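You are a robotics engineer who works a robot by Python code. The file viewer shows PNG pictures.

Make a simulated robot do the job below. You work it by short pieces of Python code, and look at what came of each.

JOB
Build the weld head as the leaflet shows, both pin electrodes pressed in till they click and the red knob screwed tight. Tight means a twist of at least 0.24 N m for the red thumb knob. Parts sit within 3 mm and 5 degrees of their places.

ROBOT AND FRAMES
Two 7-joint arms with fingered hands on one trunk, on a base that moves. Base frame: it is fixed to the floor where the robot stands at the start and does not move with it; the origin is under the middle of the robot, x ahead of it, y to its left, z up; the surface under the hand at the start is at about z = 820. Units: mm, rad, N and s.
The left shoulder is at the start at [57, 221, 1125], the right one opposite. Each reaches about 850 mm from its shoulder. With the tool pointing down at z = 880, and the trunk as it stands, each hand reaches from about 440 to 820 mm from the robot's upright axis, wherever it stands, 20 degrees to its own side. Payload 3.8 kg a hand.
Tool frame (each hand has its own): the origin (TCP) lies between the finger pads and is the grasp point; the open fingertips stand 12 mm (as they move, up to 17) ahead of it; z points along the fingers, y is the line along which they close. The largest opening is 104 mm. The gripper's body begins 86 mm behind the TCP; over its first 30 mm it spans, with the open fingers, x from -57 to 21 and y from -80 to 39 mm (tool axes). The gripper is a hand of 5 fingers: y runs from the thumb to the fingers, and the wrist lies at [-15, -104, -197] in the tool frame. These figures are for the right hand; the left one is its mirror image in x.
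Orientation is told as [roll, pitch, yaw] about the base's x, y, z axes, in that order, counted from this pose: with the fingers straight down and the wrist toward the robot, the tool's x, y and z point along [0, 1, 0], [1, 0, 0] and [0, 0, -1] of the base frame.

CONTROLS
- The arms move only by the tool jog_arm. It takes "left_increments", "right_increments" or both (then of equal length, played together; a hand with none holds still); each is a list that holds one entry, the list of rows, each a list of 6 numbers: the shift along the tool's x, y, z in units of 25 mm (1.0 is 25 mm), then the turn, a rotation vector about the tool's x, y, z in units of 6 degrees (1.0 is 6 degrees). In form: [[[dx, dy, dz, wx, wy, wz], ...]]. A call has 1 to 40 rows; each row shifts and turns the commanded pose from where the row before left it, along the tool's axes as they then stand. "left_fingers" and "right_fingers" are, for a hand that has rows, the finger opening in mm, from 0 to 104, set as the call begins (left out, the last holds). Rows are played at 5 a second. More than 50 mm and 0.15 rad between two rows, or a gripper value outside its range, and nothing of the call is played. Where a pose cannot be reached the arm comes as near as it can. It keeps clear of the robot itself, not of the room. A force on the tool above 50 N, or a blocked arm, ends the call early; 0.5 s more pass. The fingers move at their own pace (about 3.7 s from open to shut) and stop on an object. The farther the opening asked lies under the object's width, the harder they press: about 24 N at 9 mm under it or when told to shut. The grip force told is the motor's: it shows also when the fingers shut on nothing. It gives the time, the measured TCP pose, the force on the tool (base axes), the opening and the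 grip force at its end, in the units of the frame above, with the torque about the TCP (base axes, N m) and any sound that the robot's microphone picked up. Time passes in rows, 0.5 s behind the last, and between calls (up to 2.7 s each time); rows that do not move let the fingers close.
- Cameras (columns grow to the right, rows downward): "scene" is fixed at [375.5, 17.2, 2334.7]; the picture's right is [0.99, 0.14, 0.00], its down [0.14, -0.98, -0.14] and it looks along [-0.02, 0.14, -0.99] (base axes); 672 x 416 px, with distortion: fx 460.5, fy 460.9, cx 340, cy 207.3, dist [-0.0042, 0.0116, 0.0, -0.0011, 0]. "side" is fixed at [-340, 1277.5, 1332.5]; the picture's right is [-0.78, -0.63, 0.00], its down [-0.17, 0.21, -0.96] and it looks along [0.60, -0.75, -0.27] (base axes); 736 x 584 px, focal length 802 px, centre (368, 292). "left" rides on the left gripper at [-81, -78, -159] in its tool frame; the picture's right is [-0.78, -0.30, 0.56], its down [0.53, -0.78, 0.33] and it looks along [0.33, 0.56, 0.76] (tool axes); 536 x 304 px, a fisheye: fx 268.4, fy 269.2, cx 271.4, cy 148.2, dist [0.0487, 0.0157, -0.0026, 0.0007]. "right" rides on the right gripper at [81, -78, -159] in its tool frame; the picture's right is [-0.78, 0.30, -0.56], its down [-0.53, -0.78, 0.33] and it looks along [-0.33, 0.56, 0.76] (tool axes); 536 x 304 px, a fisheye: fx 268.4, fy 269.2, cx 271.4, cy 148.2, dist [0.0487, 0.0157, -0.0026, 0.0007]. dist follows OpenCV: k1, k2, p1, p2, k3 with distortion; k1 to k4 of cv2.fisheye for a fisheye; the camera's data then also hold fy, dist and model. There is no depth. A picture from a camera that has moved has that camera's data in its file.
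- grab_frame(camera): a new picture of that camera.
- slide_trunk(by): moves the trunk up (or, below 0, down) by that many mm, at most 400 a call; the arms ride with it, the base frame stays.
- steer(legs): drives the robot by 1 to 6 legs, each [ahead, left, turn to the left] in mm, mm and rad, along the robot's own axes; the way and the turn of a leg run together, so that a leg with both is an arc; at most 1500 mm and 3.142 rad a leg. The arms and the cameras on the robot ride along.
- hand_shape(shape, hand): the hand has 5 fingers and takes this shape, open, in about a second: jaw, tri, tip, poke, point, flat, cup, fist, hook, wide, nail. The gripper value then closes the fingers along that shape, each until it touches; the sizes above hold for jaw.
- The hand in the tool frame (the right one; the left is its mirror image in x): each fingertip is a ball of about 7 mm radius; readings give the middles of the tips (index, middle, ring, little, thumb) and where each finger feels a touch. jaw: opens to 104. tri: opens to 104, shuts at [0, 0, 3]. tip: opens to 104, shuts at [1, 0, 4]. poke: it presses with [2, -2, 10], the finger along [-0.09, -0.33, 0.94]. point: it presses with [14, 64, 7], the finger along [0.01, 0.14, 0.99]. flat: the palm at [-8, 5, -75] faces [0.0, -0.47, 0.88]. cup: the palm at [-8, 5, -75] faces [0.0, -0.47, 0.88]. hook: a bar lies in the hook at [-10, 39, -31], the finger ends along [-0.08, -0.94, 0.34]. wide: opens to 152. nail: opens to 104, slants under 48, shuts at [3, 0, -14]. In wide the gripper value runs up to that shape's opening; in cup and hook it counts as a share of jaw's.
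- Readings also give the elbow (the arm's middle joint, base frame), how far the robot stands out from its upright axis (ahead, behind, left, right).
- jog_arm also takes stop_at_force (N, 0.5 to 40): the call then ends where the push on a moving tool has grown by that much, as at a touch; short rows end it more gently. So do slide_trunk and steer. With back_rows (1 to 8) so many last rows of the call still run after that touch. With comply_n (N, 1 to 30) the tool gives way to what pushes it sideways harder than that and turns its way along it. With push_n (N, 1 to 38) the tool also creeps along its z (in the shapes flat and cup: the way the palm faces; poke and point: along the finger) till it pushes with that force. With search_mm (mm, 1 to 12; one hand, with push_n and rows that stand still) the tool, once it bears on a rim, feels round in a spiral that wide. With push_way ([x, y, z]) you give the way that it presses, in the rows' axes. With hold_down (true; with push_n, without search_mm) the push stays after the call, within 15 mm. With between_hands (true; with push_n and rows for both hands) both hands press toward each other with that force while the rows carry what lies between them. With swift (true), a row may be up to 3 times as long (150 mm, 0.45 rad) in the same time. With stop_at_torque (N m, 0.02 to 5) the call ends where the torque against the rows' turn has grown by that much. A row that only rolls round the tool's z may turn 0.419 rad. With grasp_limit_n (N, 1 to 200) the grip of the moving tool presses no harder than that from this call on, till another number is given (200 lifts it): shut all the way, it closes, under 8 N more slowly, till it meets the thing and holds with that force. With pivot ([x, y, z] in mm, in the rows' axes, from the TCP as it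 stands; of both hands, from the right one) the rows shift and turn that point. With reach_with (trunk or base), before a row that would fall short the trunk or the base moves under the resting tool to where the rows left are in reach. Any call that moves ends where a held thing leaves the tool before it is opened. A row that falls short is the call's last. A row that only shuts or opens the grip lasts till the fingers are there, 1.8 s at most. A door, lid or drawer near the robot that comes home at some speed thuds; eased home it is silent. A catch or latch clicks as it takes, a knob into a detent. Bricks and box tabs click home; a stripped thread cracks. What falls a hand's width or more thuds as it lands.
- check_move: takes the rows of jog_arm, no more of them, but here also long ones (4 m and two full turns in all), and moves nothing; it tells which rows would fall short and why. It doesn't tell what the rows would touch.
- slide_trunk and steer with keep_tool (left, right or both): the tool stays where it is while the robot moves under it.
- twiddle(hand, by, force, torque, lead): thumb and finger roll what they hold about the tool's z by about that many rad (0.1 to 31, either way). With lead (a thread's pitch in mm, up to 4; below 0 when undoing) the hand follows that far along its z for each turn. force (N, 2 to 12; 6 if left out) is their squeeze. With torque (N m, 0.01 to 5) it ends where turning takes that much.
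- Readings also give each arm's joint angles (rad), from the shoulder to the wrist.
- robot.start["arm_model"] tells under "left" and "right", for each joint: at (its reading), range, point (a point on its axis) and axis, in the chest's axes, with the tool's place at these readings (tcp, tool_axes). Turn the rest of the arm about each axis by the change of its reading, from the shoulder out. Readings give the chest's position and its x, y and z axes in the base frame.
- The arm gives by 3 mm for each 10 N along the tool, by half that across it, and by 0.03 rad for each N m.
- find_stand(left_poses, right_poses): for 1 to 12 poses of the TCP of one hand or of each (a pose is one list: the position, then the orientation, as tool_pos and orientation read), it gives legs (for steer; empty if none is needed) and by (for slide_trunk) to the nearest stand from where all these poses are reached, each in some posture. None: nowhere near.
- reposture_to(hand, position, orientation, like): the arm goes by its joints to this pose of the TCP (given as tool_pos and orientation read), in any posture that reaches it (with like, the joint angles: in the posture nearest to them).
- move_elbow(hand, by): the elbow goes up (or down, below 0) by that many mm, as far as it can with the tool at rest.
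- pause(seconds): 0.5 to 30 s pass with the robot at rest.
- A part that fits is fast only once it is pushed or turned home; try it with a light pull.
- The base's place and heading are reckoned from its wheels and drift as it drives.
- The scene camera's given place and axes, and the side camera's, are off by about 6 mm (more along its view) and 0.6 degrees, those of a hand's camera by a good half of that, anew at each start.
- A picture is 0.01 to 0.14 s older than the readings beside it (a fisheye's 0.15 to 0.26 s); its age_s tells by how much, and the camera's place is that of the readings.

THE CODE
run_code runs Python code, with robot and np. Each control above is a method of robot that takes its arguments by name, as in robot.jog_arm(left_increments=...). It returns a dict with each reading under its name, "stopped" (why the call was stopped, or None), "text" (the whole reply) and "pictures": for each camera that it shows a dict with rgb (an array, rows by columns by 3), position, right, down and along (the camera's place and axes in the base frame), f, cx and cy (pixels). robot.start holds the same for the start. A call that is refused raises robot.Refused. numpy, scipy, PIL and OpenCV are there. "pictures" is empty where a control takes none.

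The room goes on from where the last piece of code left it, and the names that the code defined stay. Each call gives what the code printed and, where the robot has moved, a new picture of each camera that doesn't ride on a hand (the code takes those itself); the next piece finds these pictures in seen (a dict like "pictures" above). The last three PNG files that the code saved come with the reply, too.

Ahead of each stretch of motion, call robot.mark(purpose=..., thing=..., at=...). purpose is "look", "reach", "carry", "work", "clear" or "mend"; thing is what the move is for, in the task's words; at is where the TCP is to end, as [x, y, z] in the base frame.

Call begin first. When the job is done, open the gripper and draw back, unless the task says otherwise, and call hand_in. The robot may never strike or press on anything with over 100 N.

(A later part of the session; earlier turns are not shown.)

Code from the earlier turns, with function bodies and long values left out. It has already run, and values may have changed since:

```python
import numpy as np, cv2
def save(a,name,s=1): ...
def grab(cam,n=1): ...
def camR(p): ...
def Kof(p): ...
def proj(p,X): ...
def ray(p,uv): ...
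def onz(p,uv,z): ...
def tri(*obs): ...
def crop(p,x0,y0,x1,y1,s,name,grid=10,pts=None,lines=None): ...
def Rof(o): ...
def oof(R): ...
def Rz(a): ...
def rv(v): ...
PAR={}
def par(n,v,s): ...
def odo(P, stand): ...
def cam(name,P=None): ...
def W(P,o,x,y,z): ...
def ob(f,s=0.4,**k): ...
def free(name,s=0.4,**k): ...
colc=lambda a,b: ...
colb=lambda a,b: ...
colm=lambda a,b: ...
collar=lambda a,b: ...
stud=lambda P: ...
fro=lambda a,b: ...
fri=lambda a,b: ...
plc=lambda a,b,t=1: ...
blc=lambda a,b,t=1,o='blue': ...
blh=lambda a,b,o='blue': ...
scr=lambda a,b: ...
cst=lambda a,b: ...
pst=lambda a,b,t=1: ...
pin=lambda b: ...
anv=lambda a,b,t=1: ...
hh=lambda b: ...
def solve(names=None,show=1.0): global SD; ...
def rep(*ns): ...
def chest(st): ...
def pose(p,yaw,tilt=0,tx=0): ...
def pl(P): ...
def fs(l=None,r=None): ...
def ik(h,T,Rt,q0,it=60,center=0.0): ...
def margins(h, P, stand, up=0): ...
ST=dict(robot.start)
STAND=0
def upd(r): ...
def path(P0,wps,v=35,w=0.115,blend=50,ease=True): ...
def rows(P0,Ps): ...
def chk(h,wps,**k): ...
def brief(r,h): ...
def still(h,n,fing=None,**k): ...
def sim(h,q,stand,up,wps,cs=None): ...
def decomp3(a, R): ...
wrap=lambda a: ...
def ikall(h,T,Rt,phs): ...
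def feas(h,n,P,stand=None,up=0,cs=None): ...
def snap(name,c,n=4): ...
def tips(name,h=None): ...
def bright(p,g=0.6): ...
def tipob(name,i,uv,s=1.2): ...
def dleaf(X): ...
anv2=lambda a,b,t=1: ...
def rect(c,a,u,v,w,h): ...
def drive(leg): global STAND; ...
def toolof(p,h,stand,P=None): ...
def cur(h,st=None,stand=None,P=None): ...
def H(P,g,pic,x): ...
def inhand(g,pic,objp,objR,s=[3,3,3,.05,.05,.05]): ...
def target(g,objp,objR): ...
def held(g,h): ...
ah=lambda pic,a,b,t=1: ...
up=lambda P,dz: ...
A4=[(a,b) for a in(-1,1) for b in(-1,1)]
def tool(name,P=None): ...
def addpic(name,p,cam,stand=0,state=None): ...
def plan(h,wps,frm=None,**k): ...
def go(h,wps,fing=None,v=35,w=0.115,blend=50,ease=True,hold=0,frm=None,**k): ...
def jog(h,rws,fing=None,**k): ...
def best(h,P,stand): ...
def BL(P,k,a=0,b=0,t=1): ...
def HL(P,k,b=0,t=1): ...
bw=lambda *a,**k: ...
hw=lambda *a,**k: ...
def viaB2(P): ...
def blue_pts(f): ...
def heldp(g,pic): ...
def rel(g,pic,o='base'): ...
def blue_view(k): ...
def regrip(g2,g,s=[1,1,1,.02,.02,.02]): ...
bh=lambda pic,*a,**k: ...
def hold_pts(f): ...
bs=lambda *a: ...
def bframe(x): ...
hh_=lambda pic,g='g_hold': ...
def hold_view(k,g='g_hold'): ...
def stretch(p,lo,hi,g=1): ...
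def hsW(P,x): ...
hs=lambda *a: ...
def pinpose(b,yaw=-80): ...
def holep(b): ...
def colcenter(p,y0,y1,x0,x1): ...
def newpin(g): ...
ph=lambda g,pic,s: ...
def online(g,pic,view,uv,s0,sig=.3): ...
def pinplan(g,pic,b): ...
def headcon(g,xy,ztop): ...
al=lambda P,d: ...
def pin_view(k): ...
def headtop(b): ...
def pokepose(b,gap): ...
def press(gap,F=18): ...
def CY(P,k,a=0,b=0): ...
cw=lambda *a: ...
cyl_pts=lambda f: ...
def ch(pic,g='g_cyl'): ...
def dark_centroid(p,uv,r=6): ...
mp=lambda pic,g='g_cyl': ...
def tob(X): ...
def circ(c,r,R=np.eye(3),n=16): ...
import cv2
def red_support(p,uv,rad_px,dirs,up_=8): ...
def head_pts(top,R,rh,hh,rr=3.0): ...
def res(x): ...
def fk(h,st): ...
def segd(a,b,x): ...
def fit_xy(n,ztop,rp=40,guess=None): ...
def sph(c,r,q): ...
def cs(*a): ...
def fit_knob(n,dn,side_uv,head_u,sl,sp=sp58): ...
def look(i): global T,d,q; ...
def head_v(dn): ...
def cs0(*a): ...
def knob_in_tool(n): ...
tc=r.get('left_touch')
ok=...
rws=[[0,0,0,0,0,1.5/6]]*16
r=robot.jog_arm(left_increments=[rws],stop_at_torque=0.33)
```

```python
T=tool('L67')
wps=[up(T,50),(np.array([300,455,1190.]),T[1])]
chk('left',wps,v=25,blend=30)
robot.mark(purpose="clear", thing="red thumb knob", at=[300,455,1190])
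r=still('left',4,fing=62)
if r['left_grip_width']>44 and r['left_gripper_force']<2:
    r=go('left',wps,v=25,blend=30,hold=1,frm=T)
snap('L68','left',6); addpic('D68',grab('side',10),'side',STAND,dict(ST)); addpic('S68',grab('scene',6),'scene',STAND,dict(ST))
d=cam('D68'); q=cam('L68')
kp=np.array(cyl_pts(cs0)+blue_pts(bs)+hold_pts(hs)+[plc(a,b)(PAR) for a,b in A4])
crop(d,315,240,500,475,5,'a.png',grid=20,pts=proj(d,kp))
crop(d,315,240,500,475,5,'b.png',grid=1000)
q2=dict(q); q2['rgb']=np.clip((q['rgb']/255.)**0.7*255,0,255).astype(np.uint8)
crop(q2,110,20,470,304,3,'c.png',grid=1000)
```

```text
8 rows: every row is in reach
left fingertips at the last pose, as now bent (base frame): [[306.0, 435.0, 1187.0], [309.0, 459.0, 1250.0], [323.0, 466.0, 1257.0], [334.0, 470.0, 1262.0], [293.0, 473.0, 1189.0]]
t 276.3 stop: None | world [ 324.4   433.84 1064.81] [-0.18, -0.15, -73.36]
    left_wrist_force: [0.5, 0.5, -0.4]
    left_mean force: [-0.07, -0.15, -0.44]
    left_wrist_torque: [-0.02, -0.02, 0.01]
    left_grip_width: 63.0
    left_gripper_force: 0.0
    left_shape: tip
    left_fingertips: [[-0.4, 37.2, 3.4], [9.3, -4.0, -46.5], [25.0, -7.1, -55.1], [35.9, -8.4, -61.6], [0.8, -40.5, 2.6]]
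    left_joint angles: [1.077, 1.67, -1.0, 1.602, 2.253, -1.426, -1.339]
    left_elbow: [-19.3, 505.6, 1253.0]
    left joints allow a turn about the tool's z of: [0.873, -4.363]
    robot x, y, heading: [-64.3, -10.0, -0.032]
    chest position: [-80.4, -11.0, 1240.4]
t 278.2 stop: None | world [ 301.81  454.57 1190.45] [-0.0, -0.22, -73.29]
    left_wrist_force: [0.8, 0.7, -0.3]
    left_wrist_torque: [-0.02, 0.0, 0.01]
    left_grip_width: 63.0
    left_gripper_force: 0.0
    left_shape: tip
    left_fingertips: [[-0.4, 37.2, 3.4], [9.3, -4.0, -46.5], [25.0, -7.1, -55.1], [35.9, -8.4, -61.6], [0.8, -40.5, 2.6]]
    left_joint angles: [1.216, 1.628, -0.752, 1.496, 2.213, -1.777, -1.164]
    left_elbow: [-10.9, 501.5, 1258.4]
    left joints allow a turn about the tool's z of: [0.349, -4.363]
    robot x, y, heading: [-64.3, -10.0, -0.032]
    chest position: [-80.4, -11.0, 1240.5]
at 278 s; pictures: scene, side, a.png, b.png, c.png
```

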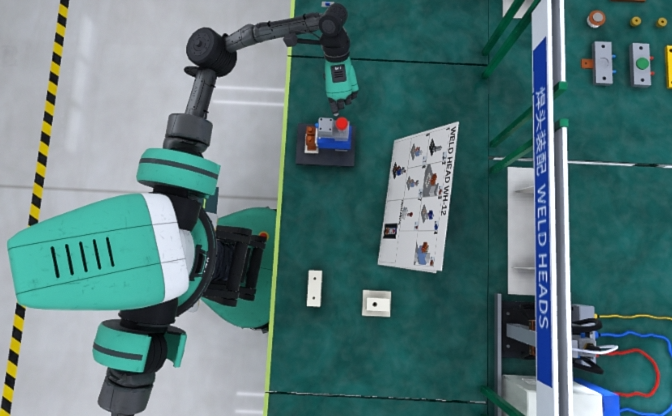

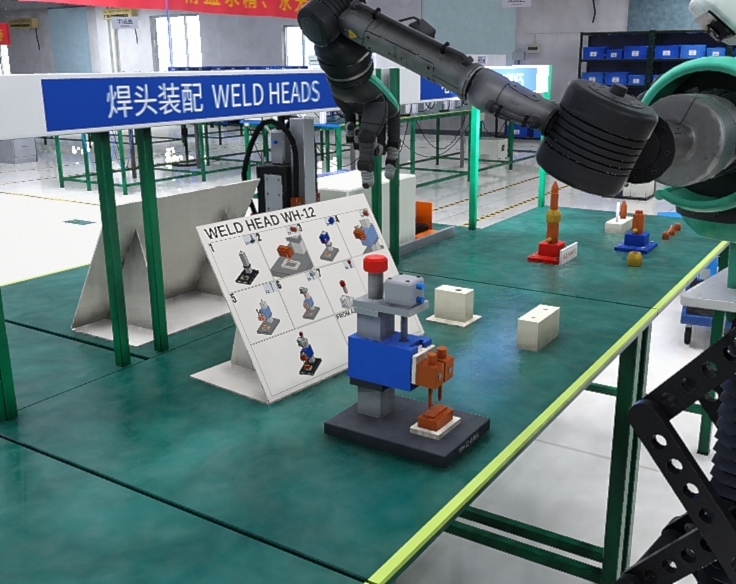

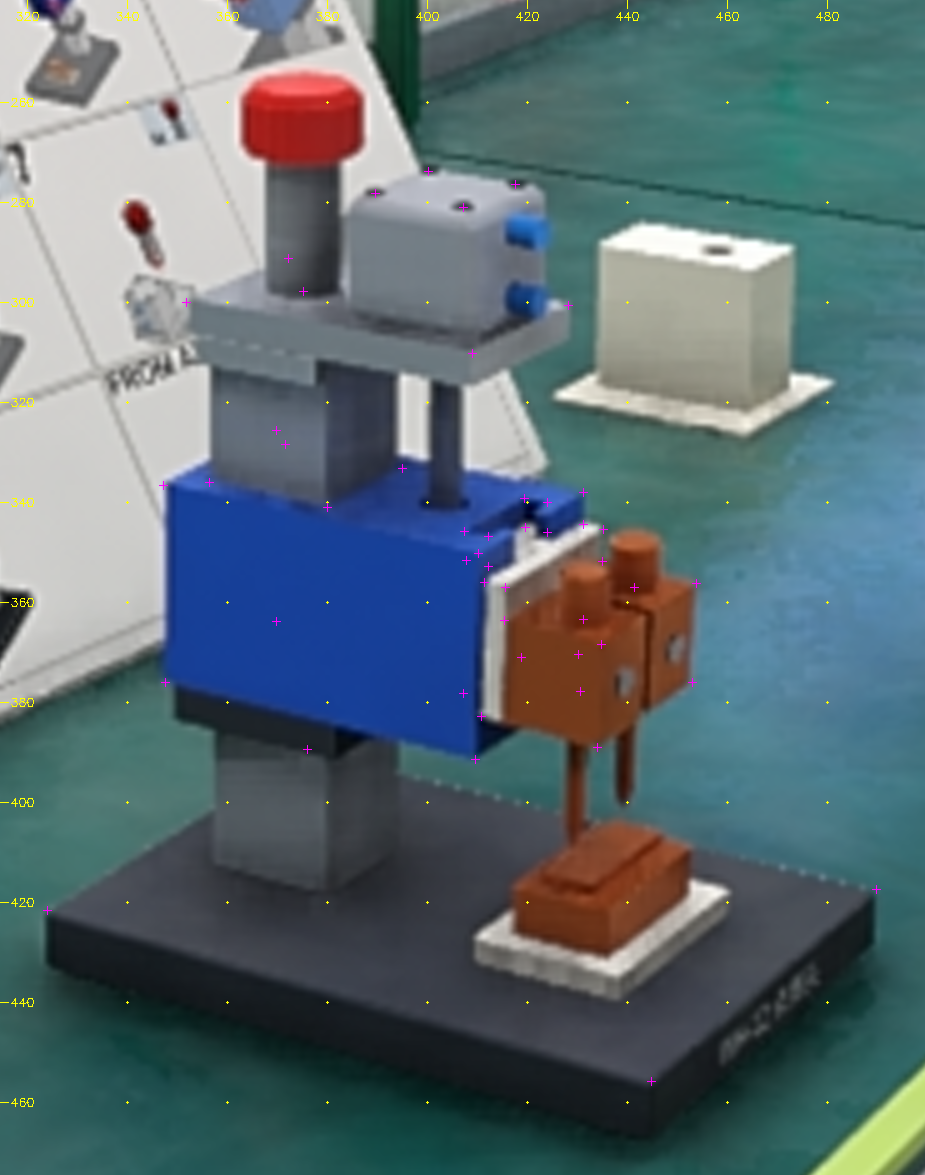

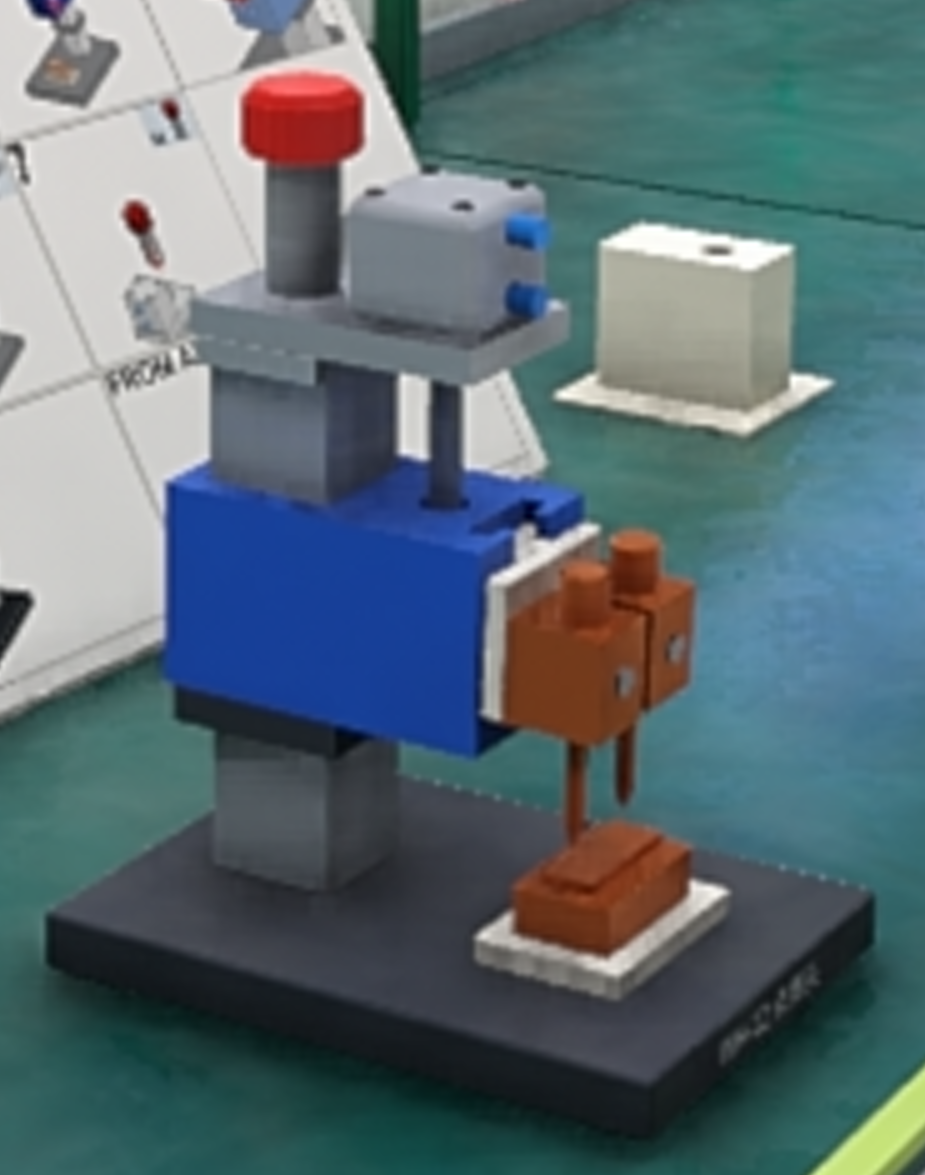

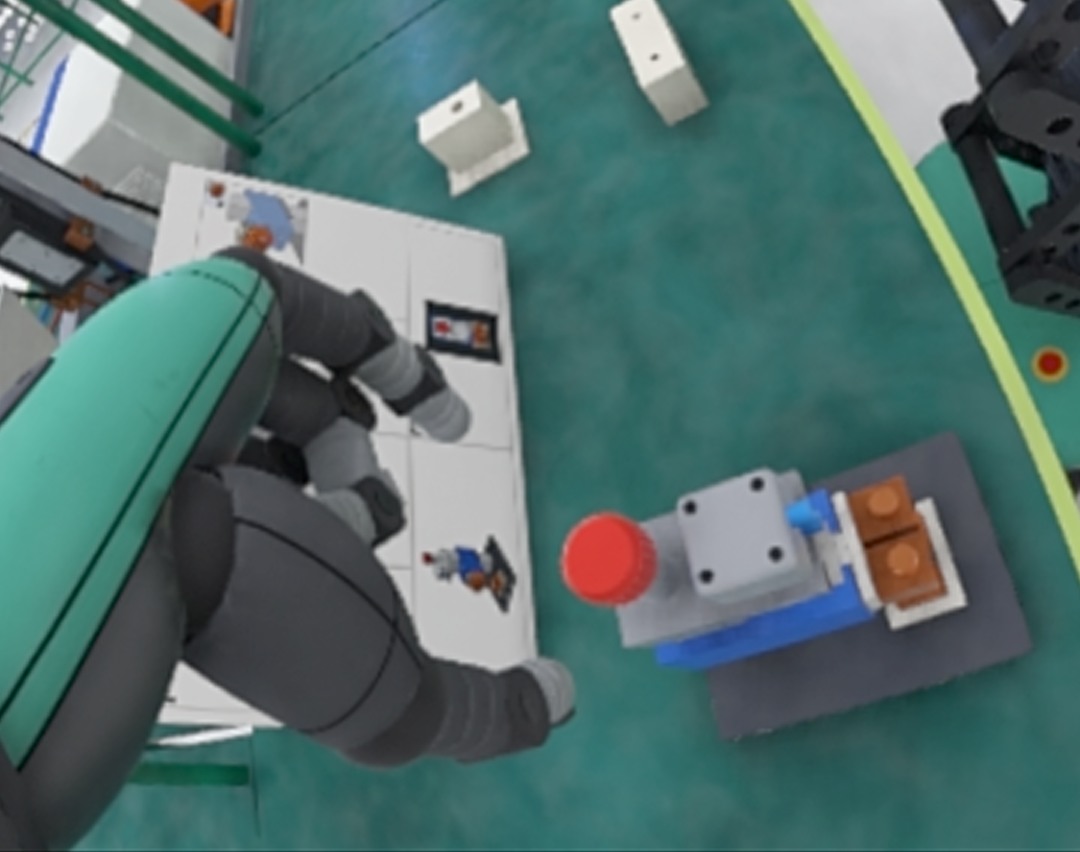

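```python
a=cam('D48')['rgb'].astype(np.float32); b=cam('D68')['rgb'].astype(np.float32)
for nm,(x0,y0,x1,y1) in {'near pin head':(424,350,438,366),'holder':(412,360,458,392),'pin tips':(422,388,446,408),'anvil':(408,402,462,440),'base':(320,410,495,470)}.items():
    ga=cv2.cvtColor(a,cv2.COLOR_RGB2GRAY); gb=cv2.cvtColor(b,cv2.COLOR_RGB2GRAY)
    best=None
    for dy in np.arange(-2,2.01,0.1):
        for dx in np.arange(-1.5,1.51,0.25):
            w=cv2.warpAffine(b[y0-4:y1+4,x0-4:x1+4],np.float32([[1,0,-dx],[0,1,-dy]]),(x1-x0+8,y1-y0+8),flags=cv2.INTER_CUBIC)[4:-4,4:-4]
            e=((w-a[y0:y1,x0:x1])**2).mean()
            if best is None or e<best[0]: best=(round(float(e),1),round(dx,2),round(dy,2))
    print(nm,best)
from PIL import Image
im=np.hstack([a[335:445,400:470],b[335:445,400:470]]).clip(0,255).astype(np.uint8)
Image.fromarray(im).resize((im.shape[1]*8,im.shape[0]*8),Image.BICUBIC).save('a.png')
```

```text
near pin head (105.7, np.float64(-0.25), np.float64(0.0))
holder (111.0, np.float64(0.0), np.float64(-0.1))
pin tips (128.8, np.float64(0.0), np.float64(0.0))
anvil (48.0, np.float64(0.0), np.float64(0.0))
base (9.3, np.float64(0.0), np.float64(0.0))
at 278 s; pictures: a.png
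```

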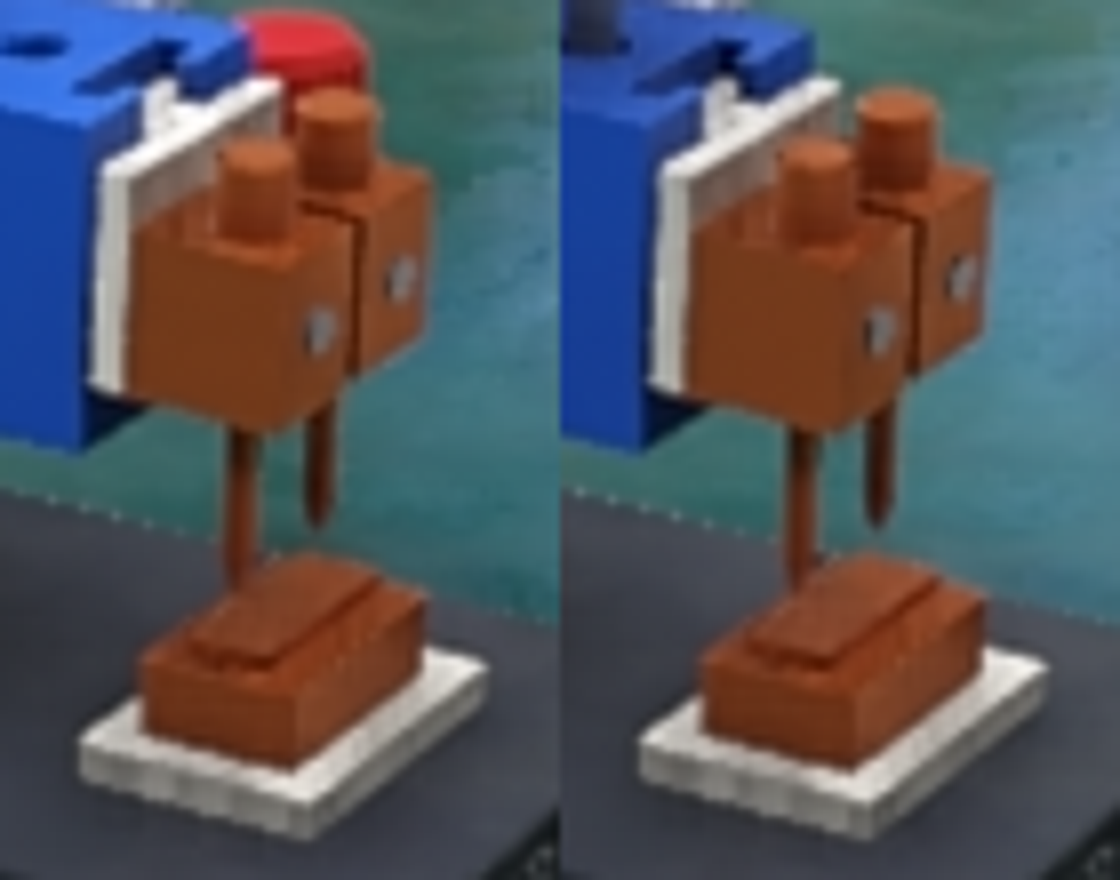

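Request:
hand_in()

```text
Handed in.
```

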